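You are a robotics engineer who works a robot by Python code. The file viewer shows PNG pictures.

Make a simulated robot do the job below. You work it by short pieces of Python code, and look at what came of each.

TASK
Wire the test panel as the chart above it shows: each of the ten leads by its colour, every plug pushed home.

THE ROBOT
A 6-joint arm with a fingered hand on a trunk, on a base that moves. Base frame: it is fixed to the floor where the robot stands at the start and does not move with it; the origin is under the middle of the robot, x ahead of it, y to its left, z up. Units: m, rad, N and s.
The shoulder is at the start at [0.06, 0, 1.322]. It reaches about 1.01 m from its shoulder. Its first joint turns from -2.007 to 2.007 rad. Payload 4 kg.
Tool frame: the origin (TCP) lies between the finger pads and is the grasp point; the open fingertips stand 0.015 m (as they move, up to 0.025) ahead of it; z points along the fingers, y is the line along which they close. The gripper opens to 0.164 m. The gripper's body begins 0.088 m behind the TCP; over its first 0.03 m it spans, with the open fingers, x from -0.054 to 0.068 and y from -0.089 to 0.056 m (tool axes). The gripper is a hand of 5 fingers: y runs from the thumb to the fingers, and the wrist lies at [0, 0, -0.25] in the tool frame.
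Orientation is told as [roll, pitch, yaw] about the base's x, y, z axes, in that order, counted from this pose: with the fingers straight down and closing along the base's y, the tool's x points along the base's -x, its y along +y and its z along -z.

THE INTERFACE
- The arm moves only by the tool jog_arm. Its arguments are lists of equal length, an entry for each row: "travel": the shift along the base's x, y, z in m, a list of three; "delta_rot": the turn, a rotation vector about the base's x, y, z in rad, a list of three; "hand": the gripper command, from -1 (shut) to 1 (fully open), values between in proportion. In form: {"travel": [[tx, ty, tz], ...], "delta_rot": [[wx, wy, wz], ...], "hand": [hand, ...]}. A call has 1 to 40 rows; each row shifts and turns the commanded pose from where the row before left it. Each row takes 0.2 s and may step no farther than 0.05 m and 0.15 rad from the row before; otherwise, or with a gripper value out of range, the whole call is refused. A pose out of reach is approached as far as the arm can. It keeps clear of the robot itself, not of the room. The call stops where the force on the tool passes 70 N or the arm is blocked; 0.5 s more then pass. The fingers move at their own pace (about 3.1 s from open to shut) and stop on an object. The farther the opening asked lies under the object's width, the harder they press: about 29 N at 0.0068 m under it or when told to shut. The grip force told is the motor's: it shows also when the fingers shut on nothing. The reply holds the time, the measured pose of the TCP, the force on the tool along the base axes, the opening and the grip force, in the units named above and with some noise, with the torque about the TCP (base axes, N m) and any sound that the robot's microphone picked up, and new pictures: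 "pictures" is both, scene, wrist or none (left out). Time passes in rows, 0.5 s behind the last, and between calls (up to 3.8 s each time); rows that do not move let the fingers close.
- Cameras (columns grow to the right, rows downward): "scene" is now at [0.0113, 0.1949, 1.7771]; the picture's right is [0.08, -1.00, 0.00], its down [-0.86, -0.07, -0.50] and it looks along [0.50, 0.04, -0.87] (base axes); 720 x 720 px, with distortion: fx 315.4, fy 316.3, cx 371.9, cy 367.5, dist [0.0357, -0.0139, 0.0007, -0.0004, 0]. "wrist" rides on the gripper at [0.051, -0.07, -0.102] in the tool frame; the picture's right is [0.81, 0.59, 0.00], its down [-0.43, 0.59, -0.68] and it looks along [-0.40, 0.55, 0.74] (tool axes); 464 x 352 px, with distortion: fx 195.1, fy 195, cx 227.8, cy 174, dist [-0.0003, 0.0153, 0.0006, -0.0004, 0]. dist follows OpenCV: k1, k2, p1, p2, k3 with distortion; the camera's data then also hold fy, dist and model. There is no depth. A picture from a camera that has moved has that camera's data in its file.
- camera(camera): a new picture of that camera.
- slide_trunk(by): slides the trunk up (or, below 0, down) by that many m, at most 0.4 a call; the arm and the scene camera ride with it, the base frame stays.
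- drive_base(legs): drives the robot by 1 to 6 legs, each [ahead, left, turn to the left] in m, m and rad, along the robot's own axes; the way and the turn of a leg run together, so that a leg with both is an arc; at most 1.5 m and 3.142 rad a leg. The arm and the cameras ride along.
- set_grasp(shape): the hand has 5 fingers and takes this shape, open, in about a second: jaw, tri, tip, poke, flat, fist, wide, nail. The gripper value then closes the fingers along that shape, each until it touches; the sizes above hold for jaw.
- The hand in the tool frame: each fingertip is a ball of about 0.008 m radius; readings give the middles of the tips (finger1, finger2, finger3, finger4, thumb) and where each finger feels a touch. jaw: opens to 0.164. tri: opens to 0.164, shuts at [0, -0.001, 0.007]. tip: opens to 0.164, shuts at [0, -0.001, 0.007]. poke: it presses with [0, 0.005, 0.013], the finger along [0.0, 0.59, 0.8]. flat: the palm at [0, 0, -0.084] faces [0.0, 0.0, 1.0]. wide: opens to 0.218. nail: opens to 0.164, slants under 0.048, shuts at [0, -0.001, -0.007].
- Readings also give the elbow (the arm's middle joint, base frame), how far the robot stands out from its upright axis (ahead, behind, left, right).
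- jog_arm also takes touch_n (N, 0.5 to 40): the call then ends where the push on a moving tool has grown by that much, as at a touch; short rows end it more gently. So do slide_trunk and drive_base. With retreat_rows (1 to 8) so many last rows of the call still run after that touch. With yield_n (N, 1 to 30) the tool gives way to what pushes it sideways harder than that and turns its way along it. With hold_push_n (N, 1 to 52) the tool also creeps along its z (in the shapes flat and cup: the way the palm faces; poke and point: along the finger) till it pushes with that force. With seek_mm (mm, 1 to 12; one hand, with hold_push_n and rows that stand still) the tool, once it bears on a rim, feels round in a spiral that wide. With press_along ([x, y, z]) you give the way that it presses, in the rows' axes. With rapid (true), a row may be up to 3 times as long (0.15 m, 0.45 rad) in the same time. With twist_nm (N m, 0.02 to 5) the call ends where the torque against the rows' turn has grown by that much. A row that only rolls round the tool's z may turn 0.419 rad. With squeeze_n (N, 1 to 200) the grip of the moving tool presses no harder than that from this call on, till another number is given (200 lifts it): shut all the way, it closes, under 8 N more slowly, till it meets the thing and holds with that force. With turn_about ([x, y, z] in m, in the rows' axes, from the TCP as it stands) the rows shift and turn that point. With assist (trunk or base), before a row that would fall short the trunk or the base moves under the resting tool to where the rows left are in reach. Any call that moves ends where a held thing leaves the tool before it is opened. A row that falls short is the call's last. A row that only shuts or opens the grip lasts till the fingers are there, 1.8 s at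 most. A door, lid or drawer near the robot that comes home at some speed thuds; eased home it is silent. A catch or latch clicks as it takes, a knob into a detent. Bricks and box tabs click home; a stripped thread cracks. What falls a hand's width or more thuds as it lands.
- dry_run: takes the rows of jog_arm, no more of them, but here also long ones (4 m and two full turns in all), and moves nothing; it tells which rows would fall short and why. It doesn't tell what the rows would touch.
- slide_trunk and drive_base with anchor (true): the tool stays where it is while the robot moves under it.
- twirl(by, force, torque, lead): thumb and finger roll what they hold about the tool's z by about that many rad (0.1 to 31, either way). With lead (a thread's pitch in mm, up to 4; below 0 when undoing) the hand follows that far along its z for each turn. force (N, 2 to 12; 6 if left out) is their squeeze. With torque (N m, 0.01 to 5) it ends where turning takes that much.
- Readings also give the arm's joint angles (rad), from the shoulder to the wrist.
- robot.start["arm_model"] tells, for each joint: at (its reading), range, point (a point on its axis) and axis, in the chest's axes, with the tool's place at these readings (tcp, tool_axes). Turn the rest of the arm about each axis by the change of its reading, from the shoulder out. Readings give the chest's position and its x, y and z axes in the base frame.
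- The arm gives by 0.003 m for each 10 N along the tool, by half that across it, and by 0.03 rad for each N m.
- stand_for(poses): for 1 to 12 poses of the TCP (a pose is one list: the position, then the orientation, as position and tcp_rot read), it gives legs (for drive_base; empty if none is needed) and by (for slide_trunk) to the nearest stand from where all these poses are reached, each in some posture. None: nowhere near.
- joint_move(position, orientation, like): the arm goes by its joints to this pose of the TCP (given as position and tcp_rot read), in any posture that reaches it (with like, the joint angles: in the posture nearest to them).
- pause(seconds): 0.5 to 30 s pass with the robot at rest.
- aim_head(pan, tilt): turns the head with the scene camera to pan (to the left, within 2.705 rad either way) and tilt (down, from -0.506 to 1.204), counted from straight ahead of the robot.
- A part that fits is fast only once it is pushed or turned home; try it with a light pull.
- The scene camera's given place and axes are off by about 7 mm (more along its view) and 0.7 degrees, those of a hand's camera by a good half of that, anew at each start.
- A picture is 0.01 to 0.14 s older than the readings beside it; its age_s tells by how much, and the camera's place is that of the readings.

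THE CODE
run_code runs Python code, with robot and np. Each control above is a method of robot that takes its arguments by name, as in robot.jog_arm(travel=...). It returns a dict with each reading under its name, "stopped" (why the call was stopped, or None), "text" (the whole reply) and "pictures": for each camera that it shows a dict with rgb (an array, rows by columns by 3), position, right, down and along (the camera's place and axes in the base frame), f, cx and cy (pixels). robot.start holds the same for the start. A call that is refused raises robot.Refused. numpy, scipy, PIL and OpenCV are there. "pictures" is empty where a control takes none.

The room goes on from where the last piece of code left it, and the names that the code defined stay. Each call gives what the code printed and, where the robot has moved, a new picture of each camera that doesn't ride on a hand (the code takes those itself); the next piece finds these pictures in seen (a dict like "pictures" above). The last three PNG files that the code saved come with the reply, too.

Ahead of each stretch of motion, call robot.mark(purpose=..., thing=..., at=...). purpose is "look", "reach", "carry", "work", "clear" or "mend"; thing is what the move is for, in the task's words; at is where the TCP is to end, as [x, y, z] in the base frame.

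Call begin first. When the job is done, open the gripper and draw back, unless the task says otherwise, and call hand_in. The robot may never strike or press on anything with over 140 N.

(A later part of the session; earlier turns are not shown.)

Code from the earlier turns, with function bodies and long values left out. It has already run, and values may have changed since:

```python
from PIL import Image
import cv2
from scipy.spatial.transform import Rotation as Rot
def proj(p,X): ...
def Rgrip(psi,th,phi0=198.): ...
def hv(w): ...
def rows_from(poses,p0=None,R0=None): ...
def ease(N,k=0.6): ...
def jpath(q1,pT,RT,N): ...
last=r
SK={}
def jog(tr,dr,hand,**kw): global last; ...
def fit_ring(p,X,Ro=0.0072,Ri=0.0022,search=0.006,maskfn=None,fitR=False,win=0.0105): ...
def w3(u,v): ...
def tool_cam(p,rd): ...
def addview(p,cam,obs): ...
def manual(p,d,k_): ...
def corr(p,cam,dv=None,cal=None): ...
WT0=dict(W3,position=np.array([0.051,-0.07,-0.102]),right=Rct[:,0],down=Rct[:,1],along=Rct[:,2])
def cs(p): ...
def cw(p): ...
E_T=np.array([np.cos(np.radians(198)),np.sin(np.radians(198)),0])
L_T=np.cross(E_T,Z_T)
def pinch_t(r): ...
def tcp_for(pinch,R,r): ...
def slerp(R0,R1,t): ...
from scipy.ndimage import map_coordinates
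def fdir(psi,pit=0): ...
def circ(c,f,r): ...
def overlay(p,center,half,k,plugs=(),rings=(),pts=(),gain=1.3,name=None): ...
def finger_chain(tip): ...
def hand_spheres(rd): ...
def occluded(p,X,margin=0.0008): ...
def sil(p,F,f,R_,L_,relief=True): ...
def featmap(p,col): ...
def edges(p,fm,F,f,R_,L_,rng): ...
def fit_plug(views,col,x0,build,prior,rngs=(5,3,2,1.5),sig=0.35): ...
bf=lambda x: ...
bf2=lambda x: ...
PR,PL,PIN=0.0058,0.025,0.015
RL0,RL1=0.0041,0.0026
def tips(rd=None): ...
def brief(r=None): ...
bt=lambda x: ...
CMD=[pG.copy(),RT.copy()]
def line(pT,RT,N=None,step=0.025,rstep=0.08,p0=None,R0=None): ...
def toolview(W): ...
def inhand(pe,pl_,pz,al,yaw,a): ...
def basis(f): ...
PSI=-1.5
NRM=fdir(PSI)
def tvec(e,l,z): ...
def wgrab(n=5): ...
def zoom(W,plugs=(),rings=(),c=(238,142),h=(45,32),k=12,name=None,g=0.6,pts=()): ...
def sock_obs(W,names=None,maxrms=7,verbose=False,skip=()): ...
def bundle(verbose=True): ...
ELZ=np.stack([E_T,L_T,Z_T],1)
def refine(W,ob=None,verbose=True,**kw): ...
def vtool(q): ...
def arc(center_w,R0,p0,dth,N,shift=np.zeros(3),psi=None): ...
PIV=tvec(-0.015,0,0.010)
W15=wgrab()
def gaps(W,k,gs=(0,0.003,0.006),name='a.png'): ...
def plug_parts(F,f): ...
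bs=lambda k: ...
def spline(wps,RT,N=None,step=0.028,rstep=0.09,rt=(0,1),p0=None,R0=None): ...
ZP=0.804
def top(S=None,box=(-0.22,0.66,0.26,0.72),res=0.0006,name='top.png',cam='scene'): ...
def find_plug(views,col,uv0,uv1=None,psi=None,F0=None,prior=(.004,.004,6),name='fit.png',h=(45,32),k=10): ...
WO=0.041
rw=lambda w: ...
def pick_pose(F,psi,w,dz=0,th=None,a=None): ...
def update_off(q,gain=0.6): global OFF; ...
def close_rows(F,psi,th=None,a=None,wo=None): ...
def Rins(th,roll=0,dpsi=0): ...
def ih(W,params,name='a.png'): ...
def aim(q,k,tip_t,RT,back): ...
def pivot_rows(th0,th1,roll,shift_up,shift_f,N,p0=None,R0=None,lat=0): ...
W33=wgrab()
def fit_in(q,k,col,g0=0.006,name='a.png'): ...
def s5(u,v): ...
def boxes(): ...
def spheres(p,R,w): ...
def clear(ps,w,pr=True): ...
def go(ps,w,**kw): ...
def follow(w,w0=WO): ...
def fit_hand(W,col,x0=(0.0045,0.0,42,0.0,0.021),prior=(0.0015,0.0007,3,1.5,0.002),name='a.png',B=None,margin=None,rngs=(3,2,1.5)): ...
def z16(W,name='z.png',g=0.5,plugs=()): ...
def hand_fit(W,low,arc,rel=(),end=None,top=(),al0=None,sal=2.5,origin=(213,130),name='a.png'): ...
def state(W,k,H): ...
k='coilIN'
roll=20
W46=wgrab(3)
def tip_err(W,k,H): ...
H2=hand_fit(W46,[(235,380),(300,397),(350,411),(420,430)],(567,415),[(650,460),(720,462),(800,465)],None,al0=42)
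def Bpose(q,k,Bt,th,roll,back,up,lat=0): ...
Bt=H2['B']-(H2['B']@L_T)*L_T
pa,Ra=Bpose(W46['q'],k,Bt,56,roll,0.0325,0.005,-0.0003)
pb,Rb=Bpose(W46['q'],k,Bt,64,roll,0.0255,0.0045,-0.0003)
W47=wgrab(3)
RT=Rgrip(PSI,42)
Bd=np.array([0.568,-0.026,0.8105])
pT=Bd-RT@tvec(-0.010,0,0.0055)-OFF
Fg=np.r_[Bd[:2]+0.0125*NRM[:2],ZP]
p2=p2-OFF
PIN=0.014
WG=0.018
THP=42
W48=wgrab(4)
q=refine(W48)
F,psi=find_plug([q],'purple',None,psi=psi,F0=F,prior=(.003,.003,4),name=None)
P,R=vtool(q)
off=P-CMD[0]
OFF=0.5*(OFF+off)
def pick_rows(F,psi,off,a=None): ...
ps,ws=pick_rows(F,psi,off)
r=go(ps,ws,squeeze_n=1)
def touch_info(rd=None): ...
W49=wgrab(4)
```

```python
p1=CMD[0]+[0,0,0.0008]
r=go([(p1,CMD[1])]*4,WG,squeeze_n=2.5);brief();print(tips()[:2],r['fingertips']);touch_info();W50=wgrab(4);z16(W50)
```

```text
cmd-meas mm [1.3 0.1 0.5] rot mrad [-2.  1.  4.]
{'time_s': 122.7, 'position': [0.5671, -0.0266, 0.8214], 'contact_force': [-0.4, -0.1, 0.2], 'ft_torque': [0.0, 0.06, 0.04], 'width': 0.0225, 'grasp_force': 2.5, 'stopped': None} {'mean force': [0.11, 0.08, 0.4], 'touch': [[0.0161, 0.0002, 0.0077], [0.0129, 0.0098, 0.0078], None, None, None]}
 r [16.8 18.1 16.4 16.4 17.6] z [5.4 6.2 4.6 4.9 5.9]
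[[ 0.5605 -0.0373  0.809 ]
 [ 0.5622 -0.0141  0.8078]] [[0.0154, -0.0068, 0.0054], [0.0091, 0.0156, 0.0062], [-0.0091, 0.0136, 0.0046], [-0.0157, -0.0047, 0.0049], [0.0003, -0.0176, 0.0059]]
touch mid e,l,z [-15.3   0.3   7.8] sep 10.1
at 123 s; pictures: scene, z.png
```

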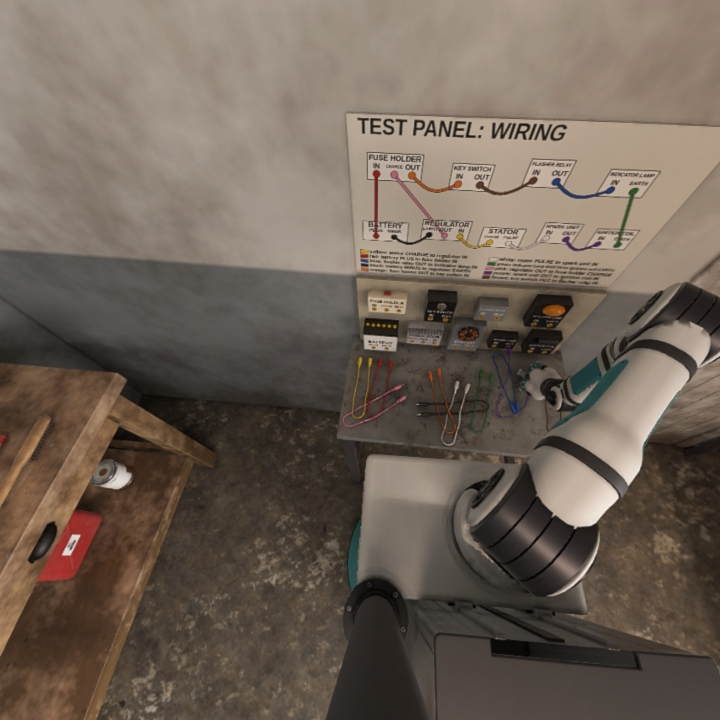

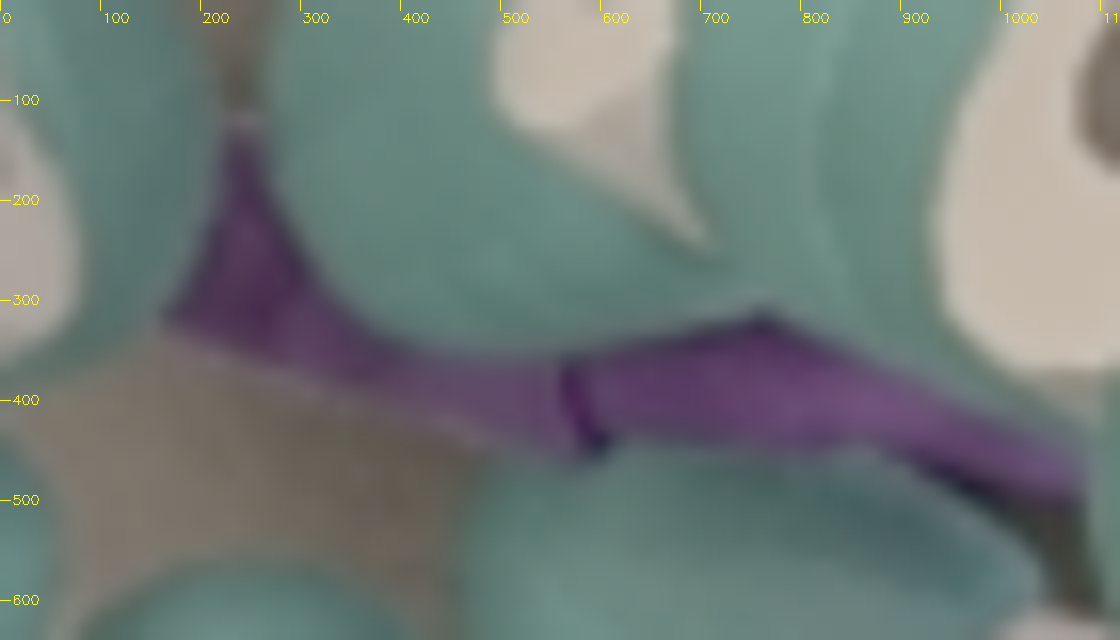

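```python
def tealmask(p):
    I=p['rgbf'];R_,G_,B_=I[...,0],I[...,1],I[...,2]
    return ((G_>R_*1.22+2)&(B_>R_*1.08+1)&(B_<G_*1.08)&(B_>G_*0.72)).astype(float)
def auto_pts(W,col,F_,f_,rng=2.5):
    tv=toolview(W);fm=featmap(tv,col);tm=tealmask(tv);o_=tv['position']
    v=F_-0.0125*f_-o_;vp=v-(v@f_)*f_;D=np.linalg.norm(vp);vp/=D;n=np.cross(f_,vp)
    if proj(tv,F_+0.005*n)[1]<proj(tv,F_)[1]: n=-n
    ax=proj(tv,F_)-proj(tv,F_-PL*f_);ax/=np.linalg.norm(ax);pn=np.array([ax[1],-ax[0]]);pn*=np.sign(pn[1])
    from scipy.ndimage import gaussian_filter1d
    t=np.arange(-rng-2,rng+2.01,0.1);out={}
    for key,sg,ss,rr in(('low',1,np.arange(0.002,0.0231,0.0012),None),('top',-1,np.arange(0.0012,0.008,0.0006),None),('rel',1,PL+np.arange(0.004,0.0091,0.0012),1)):
        pts=[]
        for s_ in ss:
            r_=PR if rr is None else RL0+(RL1-RL0)*(s_-PL)/0.011
            c=proj(tv,F_-s_*f_+r_*(sg*n-r_/D*vp));Q=c+t[:,None]*pn*sg
            V=map_coordinates(fm,[Q[:,1],Q[:,0]],order=1);T=map_coordinates(tm,[Q[:,1],Q[:,0]],order=1)
            G=-gaussian_filter1d(V,6,order=1,mode='nearest')*10;G[:20]=0;G[-20:]=0;i=G.argmax()
            if i<=20 or i>=len(t)-21 or T[max(0,i-20):i-8].max()>0.3: continue
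            if key!='rel' and T[i-8:i+16].max()>0.3: continue
            pts.append((Q[i],G[i]))
        out[key]=pts
    gm=np.percentile([g for k_ in out for _,g in out[k_]] or [0],70)
    res={k_:[(q_-[213,130]+.5)*16-.5 for q_,g in out[k_] if g>0.4*gm] for k_ in out}
    # dark ring at the shoulder
    Lm=np.log(tv['rgbf'].sum(2)+10);c=proj(tv,F_-PL*f_+0.0025*n-0.0032*vp);t=np.arange(-6,6.01,0.1)
    V=np.mean([map_coordinates(Lm,[(c+t[:,None]*ax+d*pn)[:,1],(c+t[:,None]*ax+d*pn)[:,0]],order=1) for d in(-0.7,0,0.7)],0)
    G=gaussian_filter1d(V,7,order=2,mode='nearest');G[:15]=-9;G[-15:]=-9;i=G.argmax()
    res['arc']=(c+t[i]*ax-[213,130]+.5)*16-.5
    return res
def auto_fit(W,col,H0=None,arc=None,al0=None,sal=2.5,name='a.png',drop=()):
    if H0 is None: F_,f_=inhand(-0.0165,-0.001,0.0095,THP,0,0.0205)
    else: f_=H0['f'];F_=H0['tip']-PIN*f_
    import io,contextlib
    for it,rng in enumerate((3.5,2,1.5)):
        A=auto_pts(W,col,F_,f_,rng)
        for d in drop: A[d]=[]
        with contextlib.redirect_stdout(io.StringIO()) if it<2 else contextlib.nullcontext():
            H=hand_fit(W,A['low'],A['arc'] if arc is None else arc,A['rel'],None,A['top'],al0=al0,sal=sal,name=None)
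        f_=H['f'];F_=H['tip']-PIN*f_
    print('n low/top/rel',len(A['low']),len(A['top']),len(A['rel']),'tip px',np.round(proj(toolview(W),H['tip']-0.002*f_),2))
    if name:
        z16(W,name,plugs=[(F_,f_)]);im=np.array(Image.open(name))
        for p_ in A['low']+A['top']+A['rel']+[A['arc'] if arc is None else np.array(arc)]: cv2.circle(im,tuple(int(x) for x in p_),2,(255,60,60),-1)
        Image.fromarray(im).save(name)
    return H
H0=auto_fit(W50,'purple',name='b.png')
roll=26;RT=Rins(46,roll);pT=SK[k]-0.012*NRM-RT@H0['tip']-OFF+[0,-0.003,0.003]
robot.mark(purpose='carry',thing='purple lead to ignition coil IN',at=pT.tolist())
ps=spline([CMD[0]+[0,0,0.025],pT],RT,N=8,rt=(0.2,1));clear(ps+[(pT+0.016*NRM+[0,0.003,-0.003],RT)],WG)
r=go(ps,WG);brief();touch_info()
W51=wgrab();q=refine(W51);update_off(q);H=auto_fit(W51,'purple',H0)
```

```text
drop 5.2 lat 0.1 alpha 42.7 yaw -0.1 a 24.1 tip [11.5  0.1 35.4] res [-0.3 -0.1  0.3 -0.1  0.7 -0.3  0.1  0.1 -0.3 -0.3 -0.3 -0.3  0.1  0.   0.   0.4  0.8  0.4  0.   0.4 -0.5 -0.2 -0.1 -0.3 -0.  -0.1]
n low/top/rel 15 0 5 tip px [216.51 141.21]
clearance mm {'coilIN': (np.float64(-2.6), 8), 'barrel': (np.float64(4.1), 8), 'table': (np.float64(3.8), 0)} of 9
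   cmd-meas mm [ 1.1 -0.3 -2.1] rot mrad [-2. -7.  9.]
{'time_s': 124.8, 'position': [0.6024, -0.0212, 0.8757], 'contact_force': [-0.5, 0.1, -0.5], 'ft_torque': [0.0, 0.01, 0.0], 'width': 0.0177, 'grasp_force': 0.0, 'stopped': None} {'touch': [[0.0167, -0.0003, 0.0092], [0.0137, 0.0104, 0.0092], None, None, None]}
 r [18.8 18.5 16.5 17.3 17. ] z [7.  7.1 6.2 7.4 6.7]
touch mid e,l,z [-16.    0.1   9.2] sep 11.1
refine ['spOUT', 'coilE'] [-0.3 -0.3  0.5  0.2 -0.  -0.1] max res 0.7
vis-cmd [-0.8  1.   1.9] OFF [-1.3  1.   1.1]
drop 5.1 lat -0.2 alpha 45.9 yaw -0.6 a 25.0 tip [ 8.3 -0.6 38.6] res [-0.3 -0.2  1.6 -0.5  1.  -2.4 -1.6 -0.9  0.3 -0.1  0.7  0.2  1.   1.4  1.   1.   0.5  0.5  0.1  0.1 -0.1 -0.6 -0.5 -0.7 -0.7 -0.4]
n low/top/rel 15 0 5 tip px [219.97 137.48]
at 125 s; pictures: scene, b.png, a.png
```

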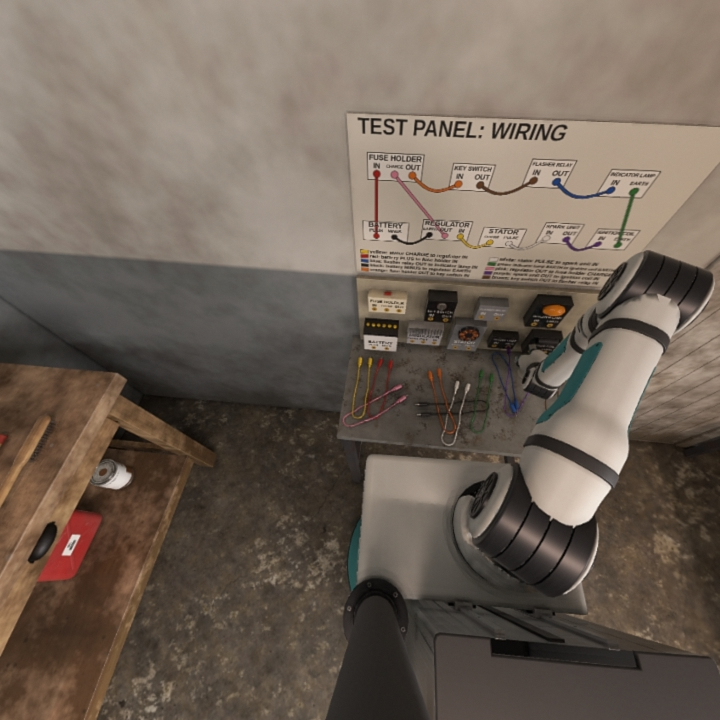

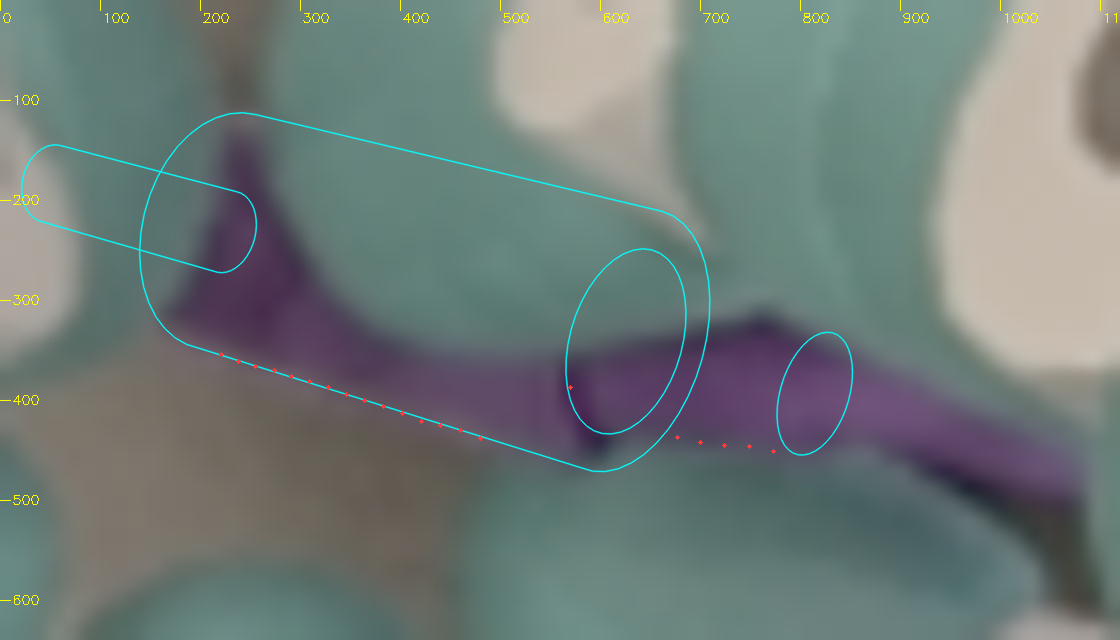

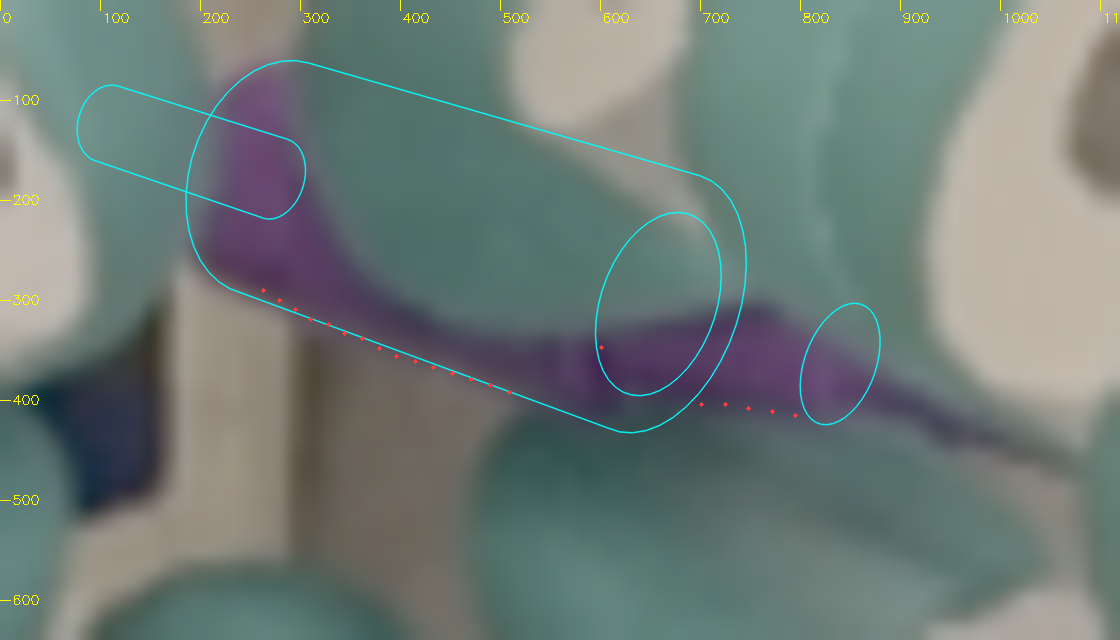

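```python
W52=wgrab();q=refine(W52);H=auto_fit(W52,'purple',H)
```

```text
refine ['spOUT', 'coilE'] [-0.3 -0.3  0.5  0.2 -0.  -0.1] max res 0.7
drop 5.0 lat -0.3 alpha 46.2 yaw -0.5 a 25.1 tip [ 8.2 -0.6 38.8] res [-0.4 -0.3  1.7 -0.5  1.  -2.4 -2.  -1.6 -0.8  0.   0.8  1.2  0.8  0.8  0.8  1.2  1.2  0.8  1.2  0.4 -0.3 -0.9 -1.1 -1.3 -0.7 -0.7]
n low/top/rel 15 0 5 tip px [219.98 137.34]
at 125 s; pictures: a.png
```

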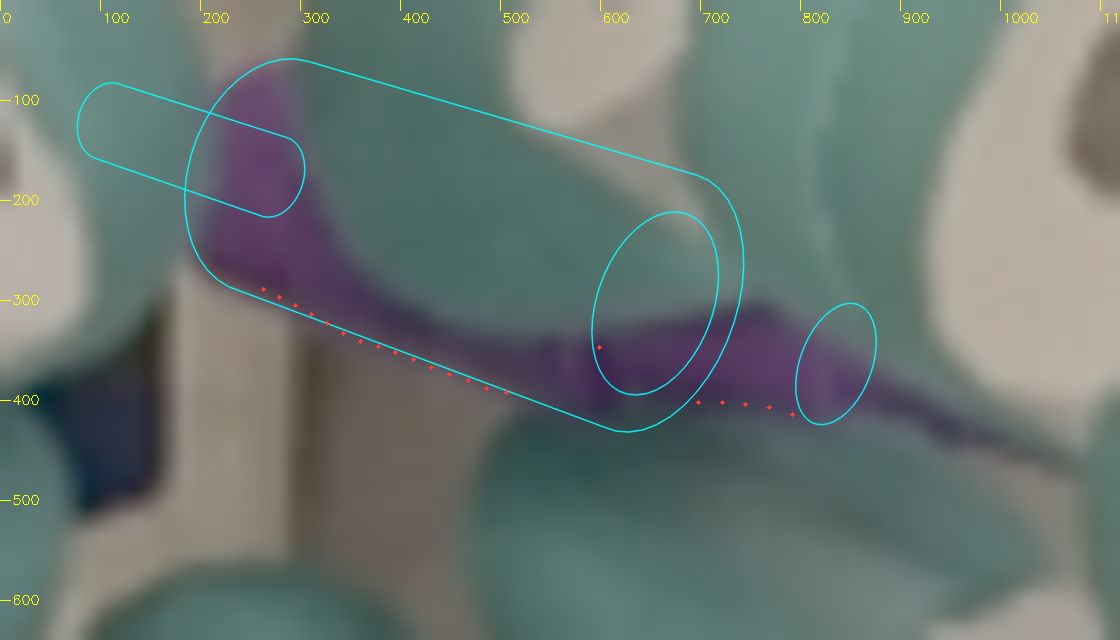

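```python
def entry_rows(W,k,H,th,roll,depth=0.004,bias=(0,0)):
    RT=Rins(th,roll);S_t=H['tip']-0.002*H['f']
    v=RT@(S_t-cw(WT0)['position']);v/=v@NRM
    p1=aim(W['q'],k,S_t,RT,0.001)+bias[0]*np.cross([0,0,1.],NRM)+[0,0,bias[1]]
    ps=line(p1-0.0045*v,RT,step=0.008)+[(p1-s_*v,RT) for s_ in (0.0033,0.0021,0.001,0,0)]
    ps+=[(p1+s_*NRM,RT) for s_ in np.arange(0.001,depth-0.001+1e-6,0.001)]
    return ps
def entry_check(W,k,H,col,name='a.png'):
    q=refine(W,verbose=False);H2=auto_fit(W,col,H,al0=H['al'],name=name)
    d=(H2['tip']-H['tip']);print('tip moved in hand: along %.1f, across %.1f'%(d@H['f']*1e3,np.linalg.norm(d-(d@H['f'])*H['f'])*1e3));tip_err(W,k,H2);state(W,k,H2);return H2
ps=entry_rows(W52,k,H,49,roll);clear(ps,WG)
robot.mark(purpose='work',thing='purple plug into ignition coil IN',at=(ps[-1][0]+0.01*NRM).tolist())
r=go(ps,WG,touch_n=3);brief();touch_info()
W53=wgrab(4);H2=entry_check(W53,k,H,'purple')
```

```text
clearance mm {'coilIN': (np.float64(0.2), 9), 'barrel': (np.float64(5.4), 9)} of 10
   cmd-meas mm [ 1.6 -0.6  0.4] rot mrad [ 2. -1.  4.]
{'time_s': 127.3, 'position': [0.6128, -0.016, 0.8709], 'contact_force': [-0.6, -0.8, 0.5], 'ft_torque': [-0.01, 0.0, 0.01], 'width': 0.0178, 'grasp_force': 0.1, 'stopped': "stopped in row 10: the force on the tool changed by as much as was asked; the commanded pose now lies on the row's line, as far along as the tool got"} {'touch': [[0.0159, 0.0006, 0.0084], [0.0119, 0.0103, 0.0076], None, None, None], 'stopped in row 10': "the force on the tool changed by as much as was asked; the commanded pose now lies on the row's line, as far along as the tool got"}
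 r [18.3 17.9 16.5 17.3 17. ] z [7.3 7.2 6.2 7.4 6.7]
touch mid e,l,z [-14.9   0.9   8. ] sep 10.5
drop 5.1 lat -0.1 alpha 44.0 yaw 0.6 a 22.2 tip [ 8.   0.3 36.1] res [-0.4 -0.1 -0.9  0.5  0.1 -1.1 -1.5 -1.5 -1.1 -1.2  0.   0.4  1.2  1.6  2.   2.4  2.  -1.3 -1.3 -1.2 -0.9 -0.1 -0.9]
n low/top/rel 12 0 5 tip px [220.61 139.94]
tip moved in hand: along -2.2, across 2.0
socket minus tip: fwd 1.6 left -0.7 up 0.8 | if tip is on the face along its ray: left -1.2 up 2.0
B behind face 38.1, above axis 1.7, socket lateral -0.6, theta 48.7; gap if no slip 15.9
at 127 s; pictures: scene, a.png
```

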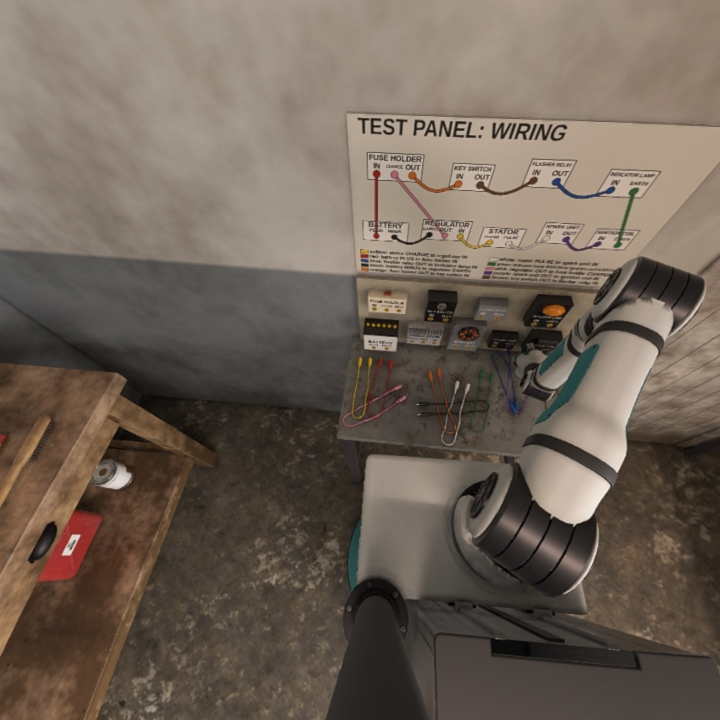

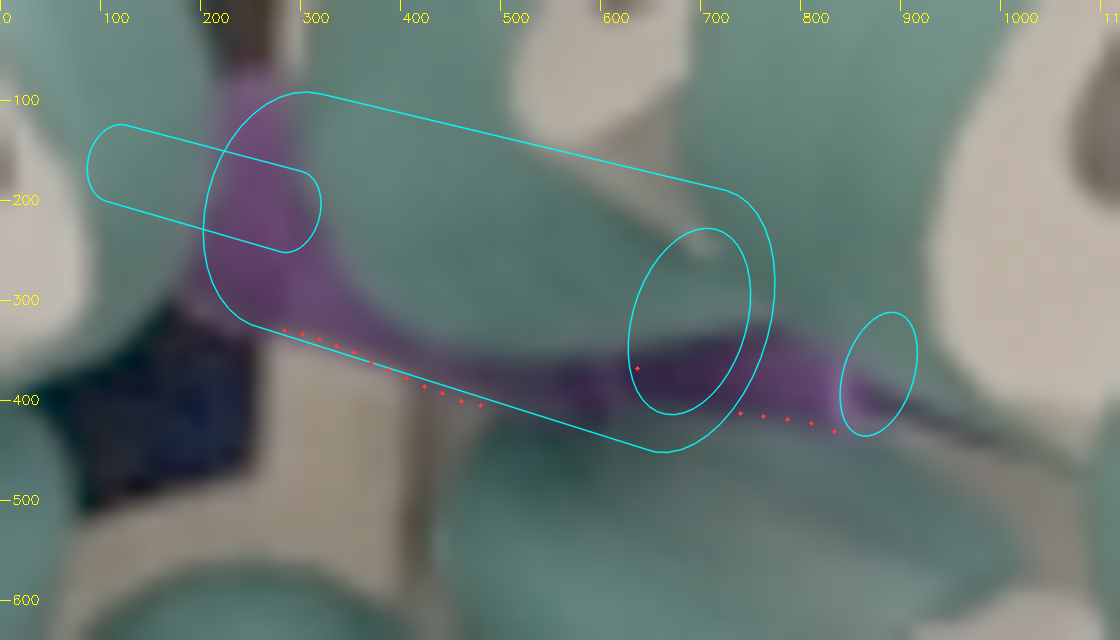

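```python
H2=auto_fit(W53,'purple',H,arc=(596,372),al0=H['al'],name=None);tip_err(W53,k,H2);state(W53,k,H2)
Bt=H2['B']-(H2['B']@L_T)*L_T
pa,Ra=Bpose(W53['q'],k,Bt,53,roll,0.0362,0.0025,0.0);pb,Rb=Bpose(W53['q'],k,Bt,56,roll,0.0335,0.004,0.0)
ps=line(pa,Ra,N=3)+line(pb,Rb,N=3,p0=pa,R0=Ra);clear(ps,WG)
r=go(ps+[ps[-1]]*2,WG,touch_n=4);brief();touch_info()
W54=wgrab(4);q=refine(W54);state(W54,k,H2);gaps(W54,k,(0.007,0.010,0.013),name='b.png');z16(W54)
```

```text
drop 4.9 lat -0.1 alpha 44.7 yaw 0.5 a 24.5 tip [ 9.4  0.2 37.8] res [-0.5 -0.2 -0.6  0.4  0.8 -0.5 -0.5 -0.4 -1.2 -1.2 -0.8 -0.8  0.   0.4  1.2  1.7  2.1  2.1  1.7 -1.  -0.9 -0.8 -0.8 -0.7 -0.6 -0.6]
n low/top/rel 15 0 5 tip px [218.94 139.18]
socket minus tip: fwd -0.6 left -0.5 up 0.8 | if tip is on the face along its ray: left -0.3 up 0.3
B behind face 38.1, above axis 1.7, socket lateral -0.6, theta 48.7; gap if no slip 13.6
clearance mm {'coilIN': (np.float64(3.5), 0), 'barrel': (np.float64(5.9), 5)} of 6
   cmd-meas mm [ 4.9 -2.3 -0.4] rot mrad [ -9. -10.  10.]
{'time_s': 129.0, 'position': [0.6121, -0.0138, 0.8745], 'contact_force': [-4.4, -0.2, -1.2], 'ft_torque': [0.02, 0.05, -0.06], 'width': 0.0174, 'grasp_force': 0.1, 'stopped': None} {'mean force': [-4.9, -0.26, -0.73], 'touch': [[0.0161, -0.0004, 0.0113], [0.0128, 0.0088, 0.0082], None, None, None]}
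 r [18.  17.9 16.5 17.3 17. ] z [7.3 7.2 6.2 7.4 6.7]
touch mid e,l,z [-15.   -0.5   9.8] sep 9.8
refine ['coilE'] [-0.3 -0.4 -0.2  0.1 -0.1 -0. ] max res 0.2
B behind face 37.0, above axis 4.9, socket lateral -1.0, theta 55.4; gap if no slip 12.5
at 129 s; pictures: scene, b.png, z.png
```

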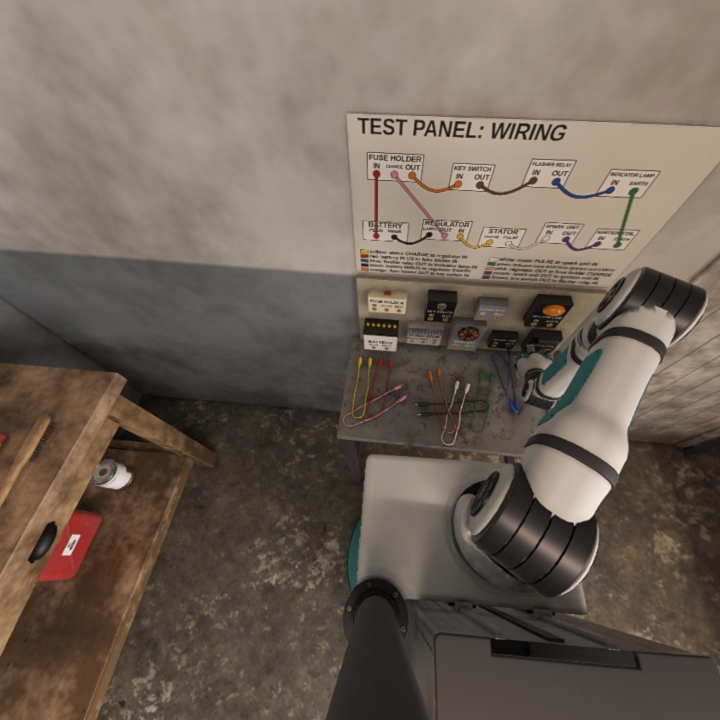

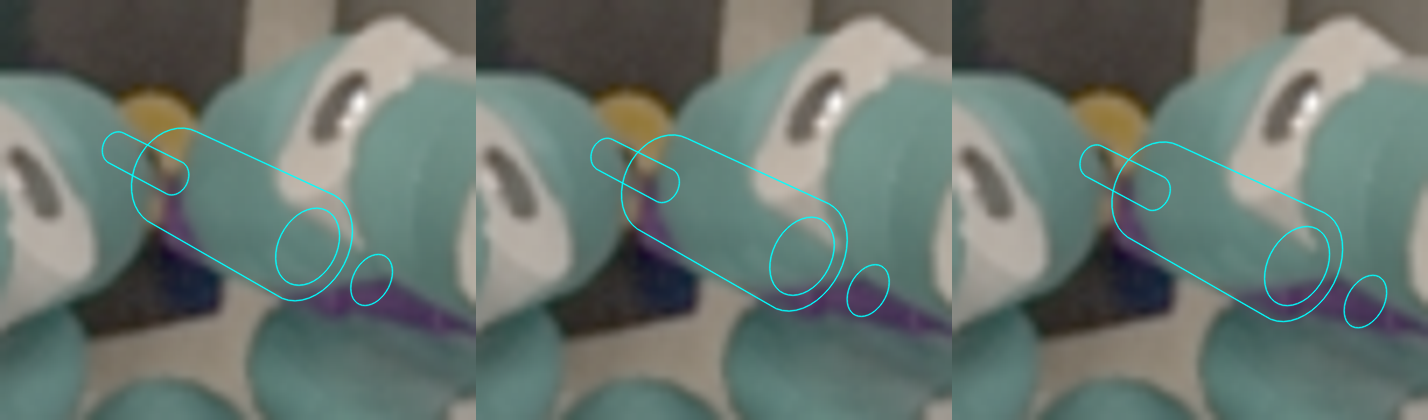

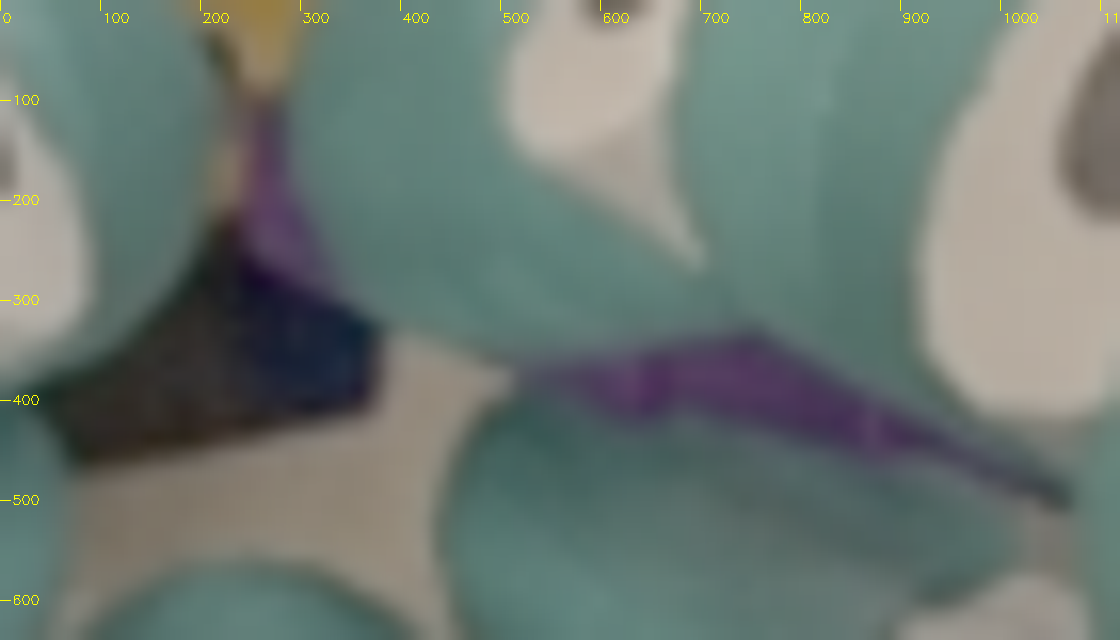

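```python
import inspect
names='jog go line spline slerp ease arc pivot_rows Rgrip Rins tvec pinch_t tcp_for rw hv fdir pick_pose pick_rows brief tips touch_info wgrab grab refine update_off vtool toolview cw cs corr proj onz onx tri w3 find_plug top ortho overlay zoom z16 hand_fit auto_fit inhand aim entry_rows entry_check tip_err state Bpose gaps fit_in clear boxes sock_obs addview bundle fit_ring fk ik jpath'.split()
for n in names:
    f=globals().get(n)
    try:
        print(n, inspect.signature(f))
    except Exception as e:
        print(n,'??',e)
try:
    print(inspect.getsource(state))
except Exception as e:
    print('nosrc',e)
print(H2,Bt,CMD,OFF)
```

```text
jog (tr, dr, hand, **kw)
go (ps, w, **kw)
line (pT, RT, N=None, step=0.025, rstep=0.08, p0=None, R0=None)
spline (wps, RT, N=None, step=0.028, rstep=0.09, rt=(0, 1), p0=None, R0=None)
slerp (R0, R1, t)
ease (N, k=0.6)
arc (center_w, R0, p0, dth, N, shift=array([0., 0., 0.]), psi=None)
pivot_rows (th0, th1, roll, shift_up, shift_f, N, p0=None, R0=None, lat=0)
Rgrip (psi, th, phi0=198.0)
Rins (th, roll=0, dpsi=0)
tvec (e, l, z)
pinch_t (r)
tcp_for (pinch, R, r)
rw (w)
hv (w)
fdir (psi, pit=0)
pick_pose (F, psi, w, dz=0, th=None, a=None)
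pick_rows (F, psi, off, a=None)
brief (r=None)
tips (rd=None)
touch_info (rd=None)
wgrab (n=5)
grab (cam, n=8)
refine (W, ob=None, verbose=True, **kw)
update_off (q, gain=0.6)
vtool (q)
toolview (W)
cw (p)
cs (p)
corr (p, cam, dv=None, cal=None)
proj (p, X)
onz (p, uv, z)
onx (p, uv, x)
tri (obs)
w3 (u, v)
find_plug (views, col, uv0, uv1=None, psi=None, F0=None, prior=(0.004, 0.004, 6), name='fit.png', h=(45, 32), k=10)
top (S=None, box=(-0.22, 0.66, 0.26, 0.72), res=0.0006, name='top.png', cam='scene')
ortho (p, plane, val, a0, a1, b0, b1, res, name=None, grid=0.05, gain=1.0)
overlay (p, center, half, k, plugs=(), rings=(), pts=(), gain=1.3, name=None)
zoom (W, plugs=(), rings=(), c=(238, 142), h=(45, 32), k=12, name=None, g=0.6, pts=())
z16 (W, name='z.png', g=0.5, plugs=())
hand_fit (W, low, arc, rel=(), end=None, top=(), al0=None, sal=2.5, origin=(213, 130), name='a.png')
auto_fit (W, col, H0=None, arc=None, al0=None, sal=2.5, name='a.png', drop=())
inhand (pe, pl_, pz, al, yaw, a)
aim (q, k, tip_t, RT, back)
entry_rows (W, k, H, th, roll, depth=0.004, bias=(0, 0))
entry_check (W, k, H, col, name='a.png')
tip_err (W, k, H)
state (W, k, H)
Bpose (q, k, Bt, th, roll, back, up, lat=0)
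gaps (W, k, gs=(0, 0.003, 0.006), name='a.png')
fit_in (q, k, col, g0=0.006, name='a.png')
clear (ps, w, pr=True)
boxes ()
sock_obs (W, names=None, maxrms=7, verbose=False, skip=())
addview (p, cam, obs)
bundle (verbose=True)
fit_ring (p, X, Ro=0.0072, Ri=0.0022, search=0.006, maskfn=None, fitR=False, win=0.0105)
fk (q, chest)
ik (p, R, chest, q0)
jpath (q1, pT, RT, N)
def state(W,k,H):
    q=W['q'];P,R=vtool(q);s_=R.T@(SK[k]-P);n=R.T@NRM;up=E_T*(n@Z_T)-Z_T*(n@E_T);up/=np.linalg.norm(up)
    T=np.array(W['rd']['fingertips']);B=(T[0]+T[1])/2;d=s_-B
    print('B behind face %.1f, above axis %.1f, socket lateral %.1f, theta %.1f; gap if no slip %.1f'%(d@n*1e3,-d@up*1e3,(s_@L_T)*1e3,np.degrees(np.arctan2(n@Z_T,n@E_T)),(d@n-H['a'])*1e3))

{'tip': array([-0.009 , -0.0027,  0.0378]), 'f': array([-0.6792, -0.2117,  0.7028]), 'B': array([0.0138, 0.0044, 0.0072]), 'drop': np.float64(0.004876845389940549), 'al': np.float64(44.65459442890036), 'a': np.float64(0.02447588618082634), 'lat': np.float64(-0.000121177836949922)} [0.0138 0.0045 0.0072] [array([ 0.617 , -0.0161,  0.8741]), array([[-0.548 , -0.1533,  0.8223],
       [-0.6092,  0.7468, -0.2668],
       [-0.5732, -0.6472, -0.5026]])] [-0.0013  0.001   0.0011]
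at 129 s; pictures: none, as the robot has not moved
```

```python
W55=wgrab(8); refine(W55)
state(W55,k,H2); touch_info(W55['rd']); print(W55['rd']['force'])
from PIL import Image
Image.fromarray(np.clip(W55['rgb'],0,255).astype(np.uint8)).resize((928,704),Image.BICUBIC).save('w.png')
z16(W55,'z.png')
```

```text
refine ['coilE'] [-0.3 -0.4 -0.2  0.1 -0.1 -0. ] max res 0.2
B behind face 37.0, above axis 4.9, socket lateral -1.0, theta 55.4; gap if no slip 12.5
touch mid e,l,z [-15.   -0.5   9.8] sep 9.8
Traceback (most recent call last):
  File "code80", line 3, in <module>
    state(W55,k,H2); touch_info(W55['rd']); print(W55['rd']['force'])
                                                  ~~~~~~~~~^^^^^^^^^
KeyError: 'force'
at 129 s; pictures: none, as the robot has not moved
```

```python
print(W55['rd'].keys())
Image.fromarray(np.clip(W55['rgb'],0,255).astype(np.uint8)).resize((928,704),Image.BICUBIC).save('w.png')
z16(W55,'z.png')
```

```text
dict_keys(['stopped', 'text', 'time_s', 'position', 'tcp_rot', 'contact_force', 'mean force', 'ft_torque', 'width', 'grasp_force', 'shape', 'fingertips', 'touch', 'joint angles', 'elbow', "joints allow a turn about the tool's z of", 'trunk travel left (down, up)', 'robot x, y, heading', 'stands out', 'chest position', 'chest axes', 'head pan, tilt', 'pictures'])
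at 129 s; pictures: w.png, z.png
```

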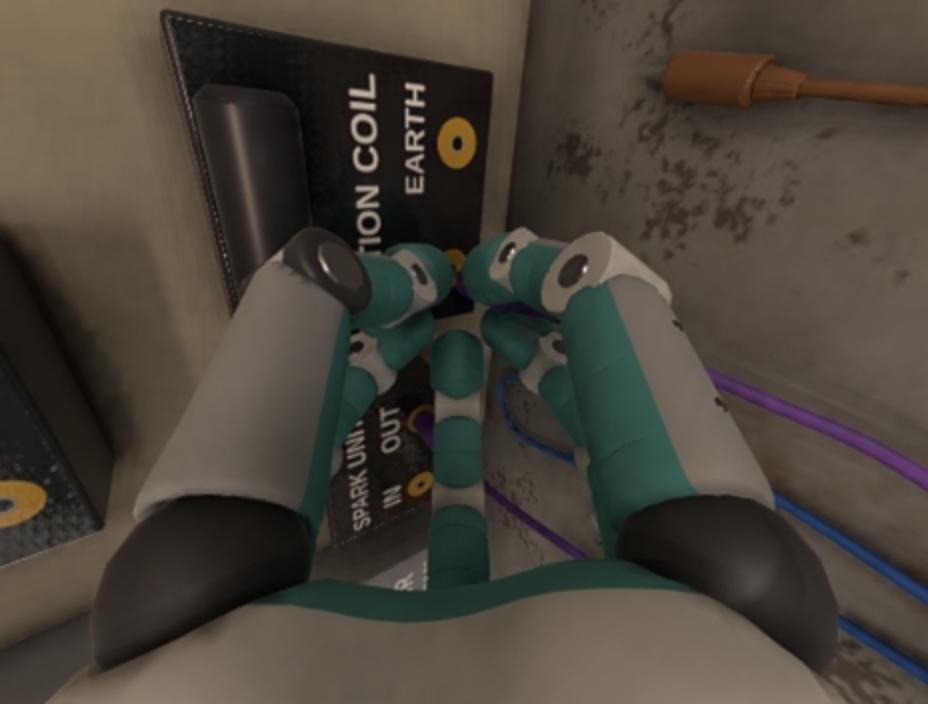

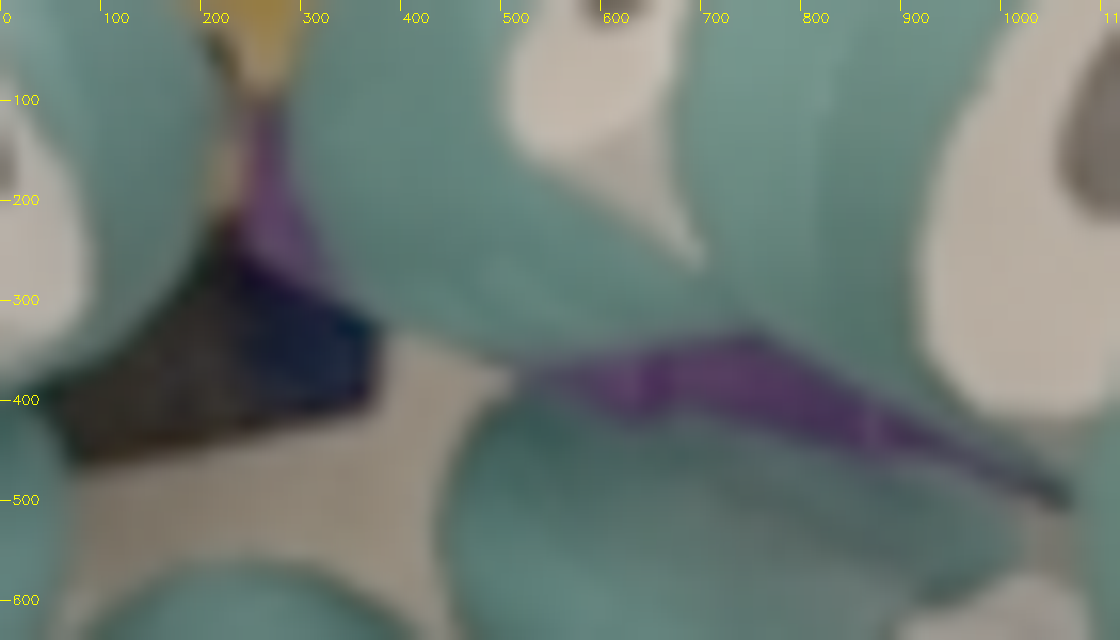

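```python
print(last['contact_force'],last['mean force'],last['trunk travel left (down, up)'],last['joint angles'],last['fingertips'],last['touch'],PIV@ELZ)
tv=toolview(W55)
T=np.array(last['fingertips']);B=(T[0]+T[1])/2
pts=[]
for al in (40,45,50,55,60,65,70,75):
    a_=np.radians(al);F_,f_=inhand(B@E_T-0.0049*np.sin(a_),0,B[2]+0.0049*np.cos(a_),al,0,0.024)
    t=F_+(PIN-0.002)*f_;pts.append(t);print(al,np.round(proj(tv,t),1),np.round(proj(tv,F_),1))
im=zoom(tv,c=(230,135),h=(30,24),k=16,pts=pts,g=0.55,name='a.png')
zoom(W55['q'],[(SK[k]-0.013*NRM,NRM)],rings=[SK[k]],c=(230,135),h=(30,24),k=16,g=0.55,name='b.png');
for th in (62,66,70):
    p,R=Bpose(W55['q'],k,Bt,th,roll,0.0385,0.0049);clear([(p,R)],WG)
```

```text
[-4.4, -0.2, -1.2] [-4.9, -0.26, -0.73] [-0.85, 0.14] [0.571, 1.229, 0.0, 1.843, -0.26, -0.967, -2.389] [[0.0172, -0.0054, 0.0073], [0.0102, 0.0147, 0.0072], [-0.0106, 0.0126, 0.0062], [-0.0163, -0.0058, 0.0074], [-0.0004, -0.017, 0.0067]] [[0.0161, -0.0004, 0.0113], [0.0128, 0.0088, 0.0082], None, None, None] [-0.015 -0.     0.01 ]
40 [216.5 141.1] [227.2 143.4]
45 [219.4 139. ] [229.3 142. ]
50 [222.5 136.9] [231.5 140.6]
55 [225.6 135.1] [233.8 139.3]
60 [228.9 133.3] [236.2 138.1]
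65 [232.3 131.7] [238.7 137. ]
70 [235.8 130.2] [241.2 136. ]
75 [239.4 128.8] [243.8 135.2]
clearance mm {'coilIN': (np.float64(10.2), 0), 'barrel': (np.float64(7.9), 0)} of 1
clearance mm {'coilIN': (np.float64(12.8), 0), 'barrel': (np.float64(8.6), 0)} of 1
clearance mm {'coilIN': (np.float64(14.8), 0), 'barrel': (np.float64(9.9), 0)} of 1
at 129 s; pictures: a.png, b.png
```

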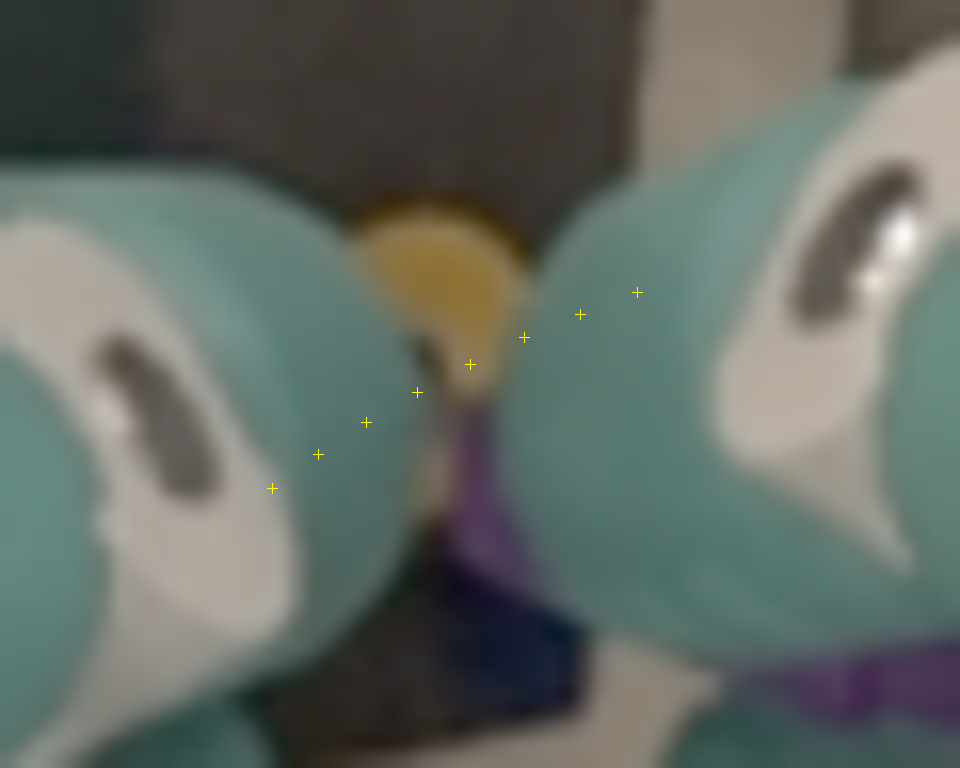

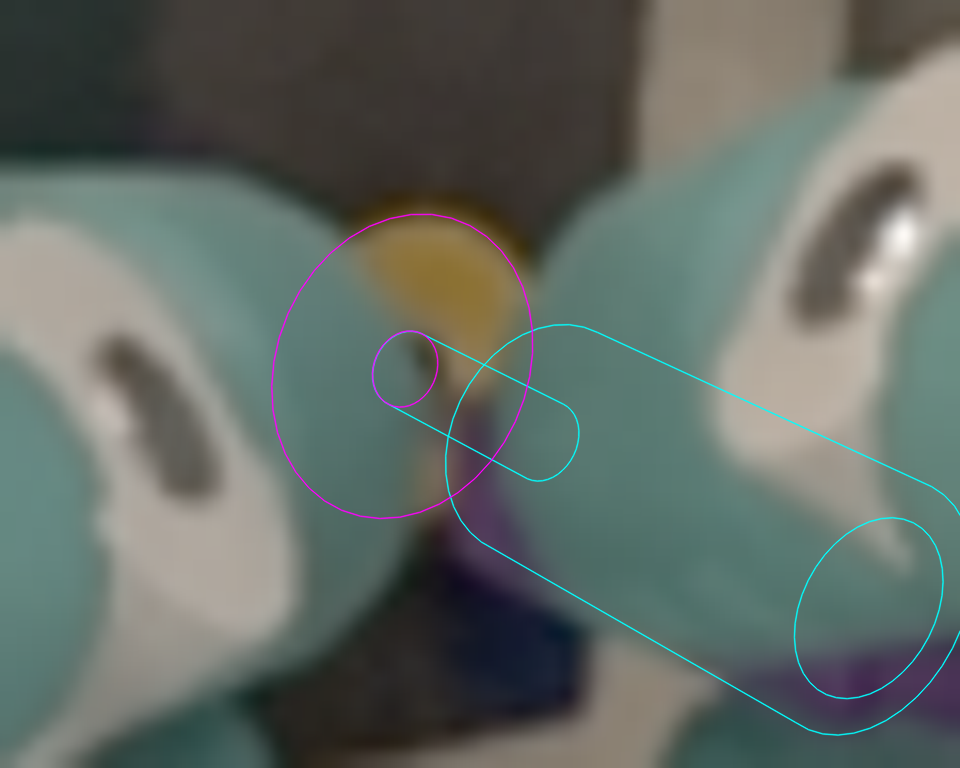

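```python
robot.mark(purpose='mend',thing='purple plug into ignition coil IN',at=list(map(float,CMD[0]-0.005*NRM)))
ps=pivot_rows(56,61,roll,0,-0.001,3)
p,R=ps[-1]
ps+=[(p-0.0025*NRM,R),(p-0.0045*NRM,R),(p-0.0045*NRM,R)]
r=go(ps,WG);brief();touch_info()
W56=wgrab(8);refine(W56);state(W56,k,H2)
zoom(W56['q'],c=(230,135),h=(30,24),k=16,g=0.55,name='a.png')
zoom(W56['q'],[(SK[k]-0.015*NRM,NRM)],rings=[SK[k]],c=(245,140),h=(40,26),k=14,g=0.55,name='b.png');
```

```text
cmd-meas mm [ 2.1 -0.8 -1.1] rot mrad [-2. -7.  3.]
{'time_s': 130.5, 'position': [0.6078, -0.0152, 0.8751], 'contact_force': [0.9, -0.1, 0.1], 'ft_torque': [0.01, -0.02, 0.0], 'width': 0.0178, 'grasp_force': 0.0, 'stopped': None} {'touch': [[0.0145, -0.0009, 0.011], [0.0114, 0.0093, 0.0082], None, None, None]}
 r [15.9 16.8 16.5 17.3 17. ] z [5.8 6.6 6.2 7.4 6.7]
touch mid e,l,z [-13.6  -0.    9.6] sep 10.7
refine ['lampIN', 'coilE'] [ 0.3  0.5  0.9 -0.1  0.2 -0.2] max res 0.2
B behind face 39.4, above axis 7.9, socket lateral -0.2, theta 60.6; gap if no slip 15.0
at 131 s; pictures: scene, a.png, b.png
```

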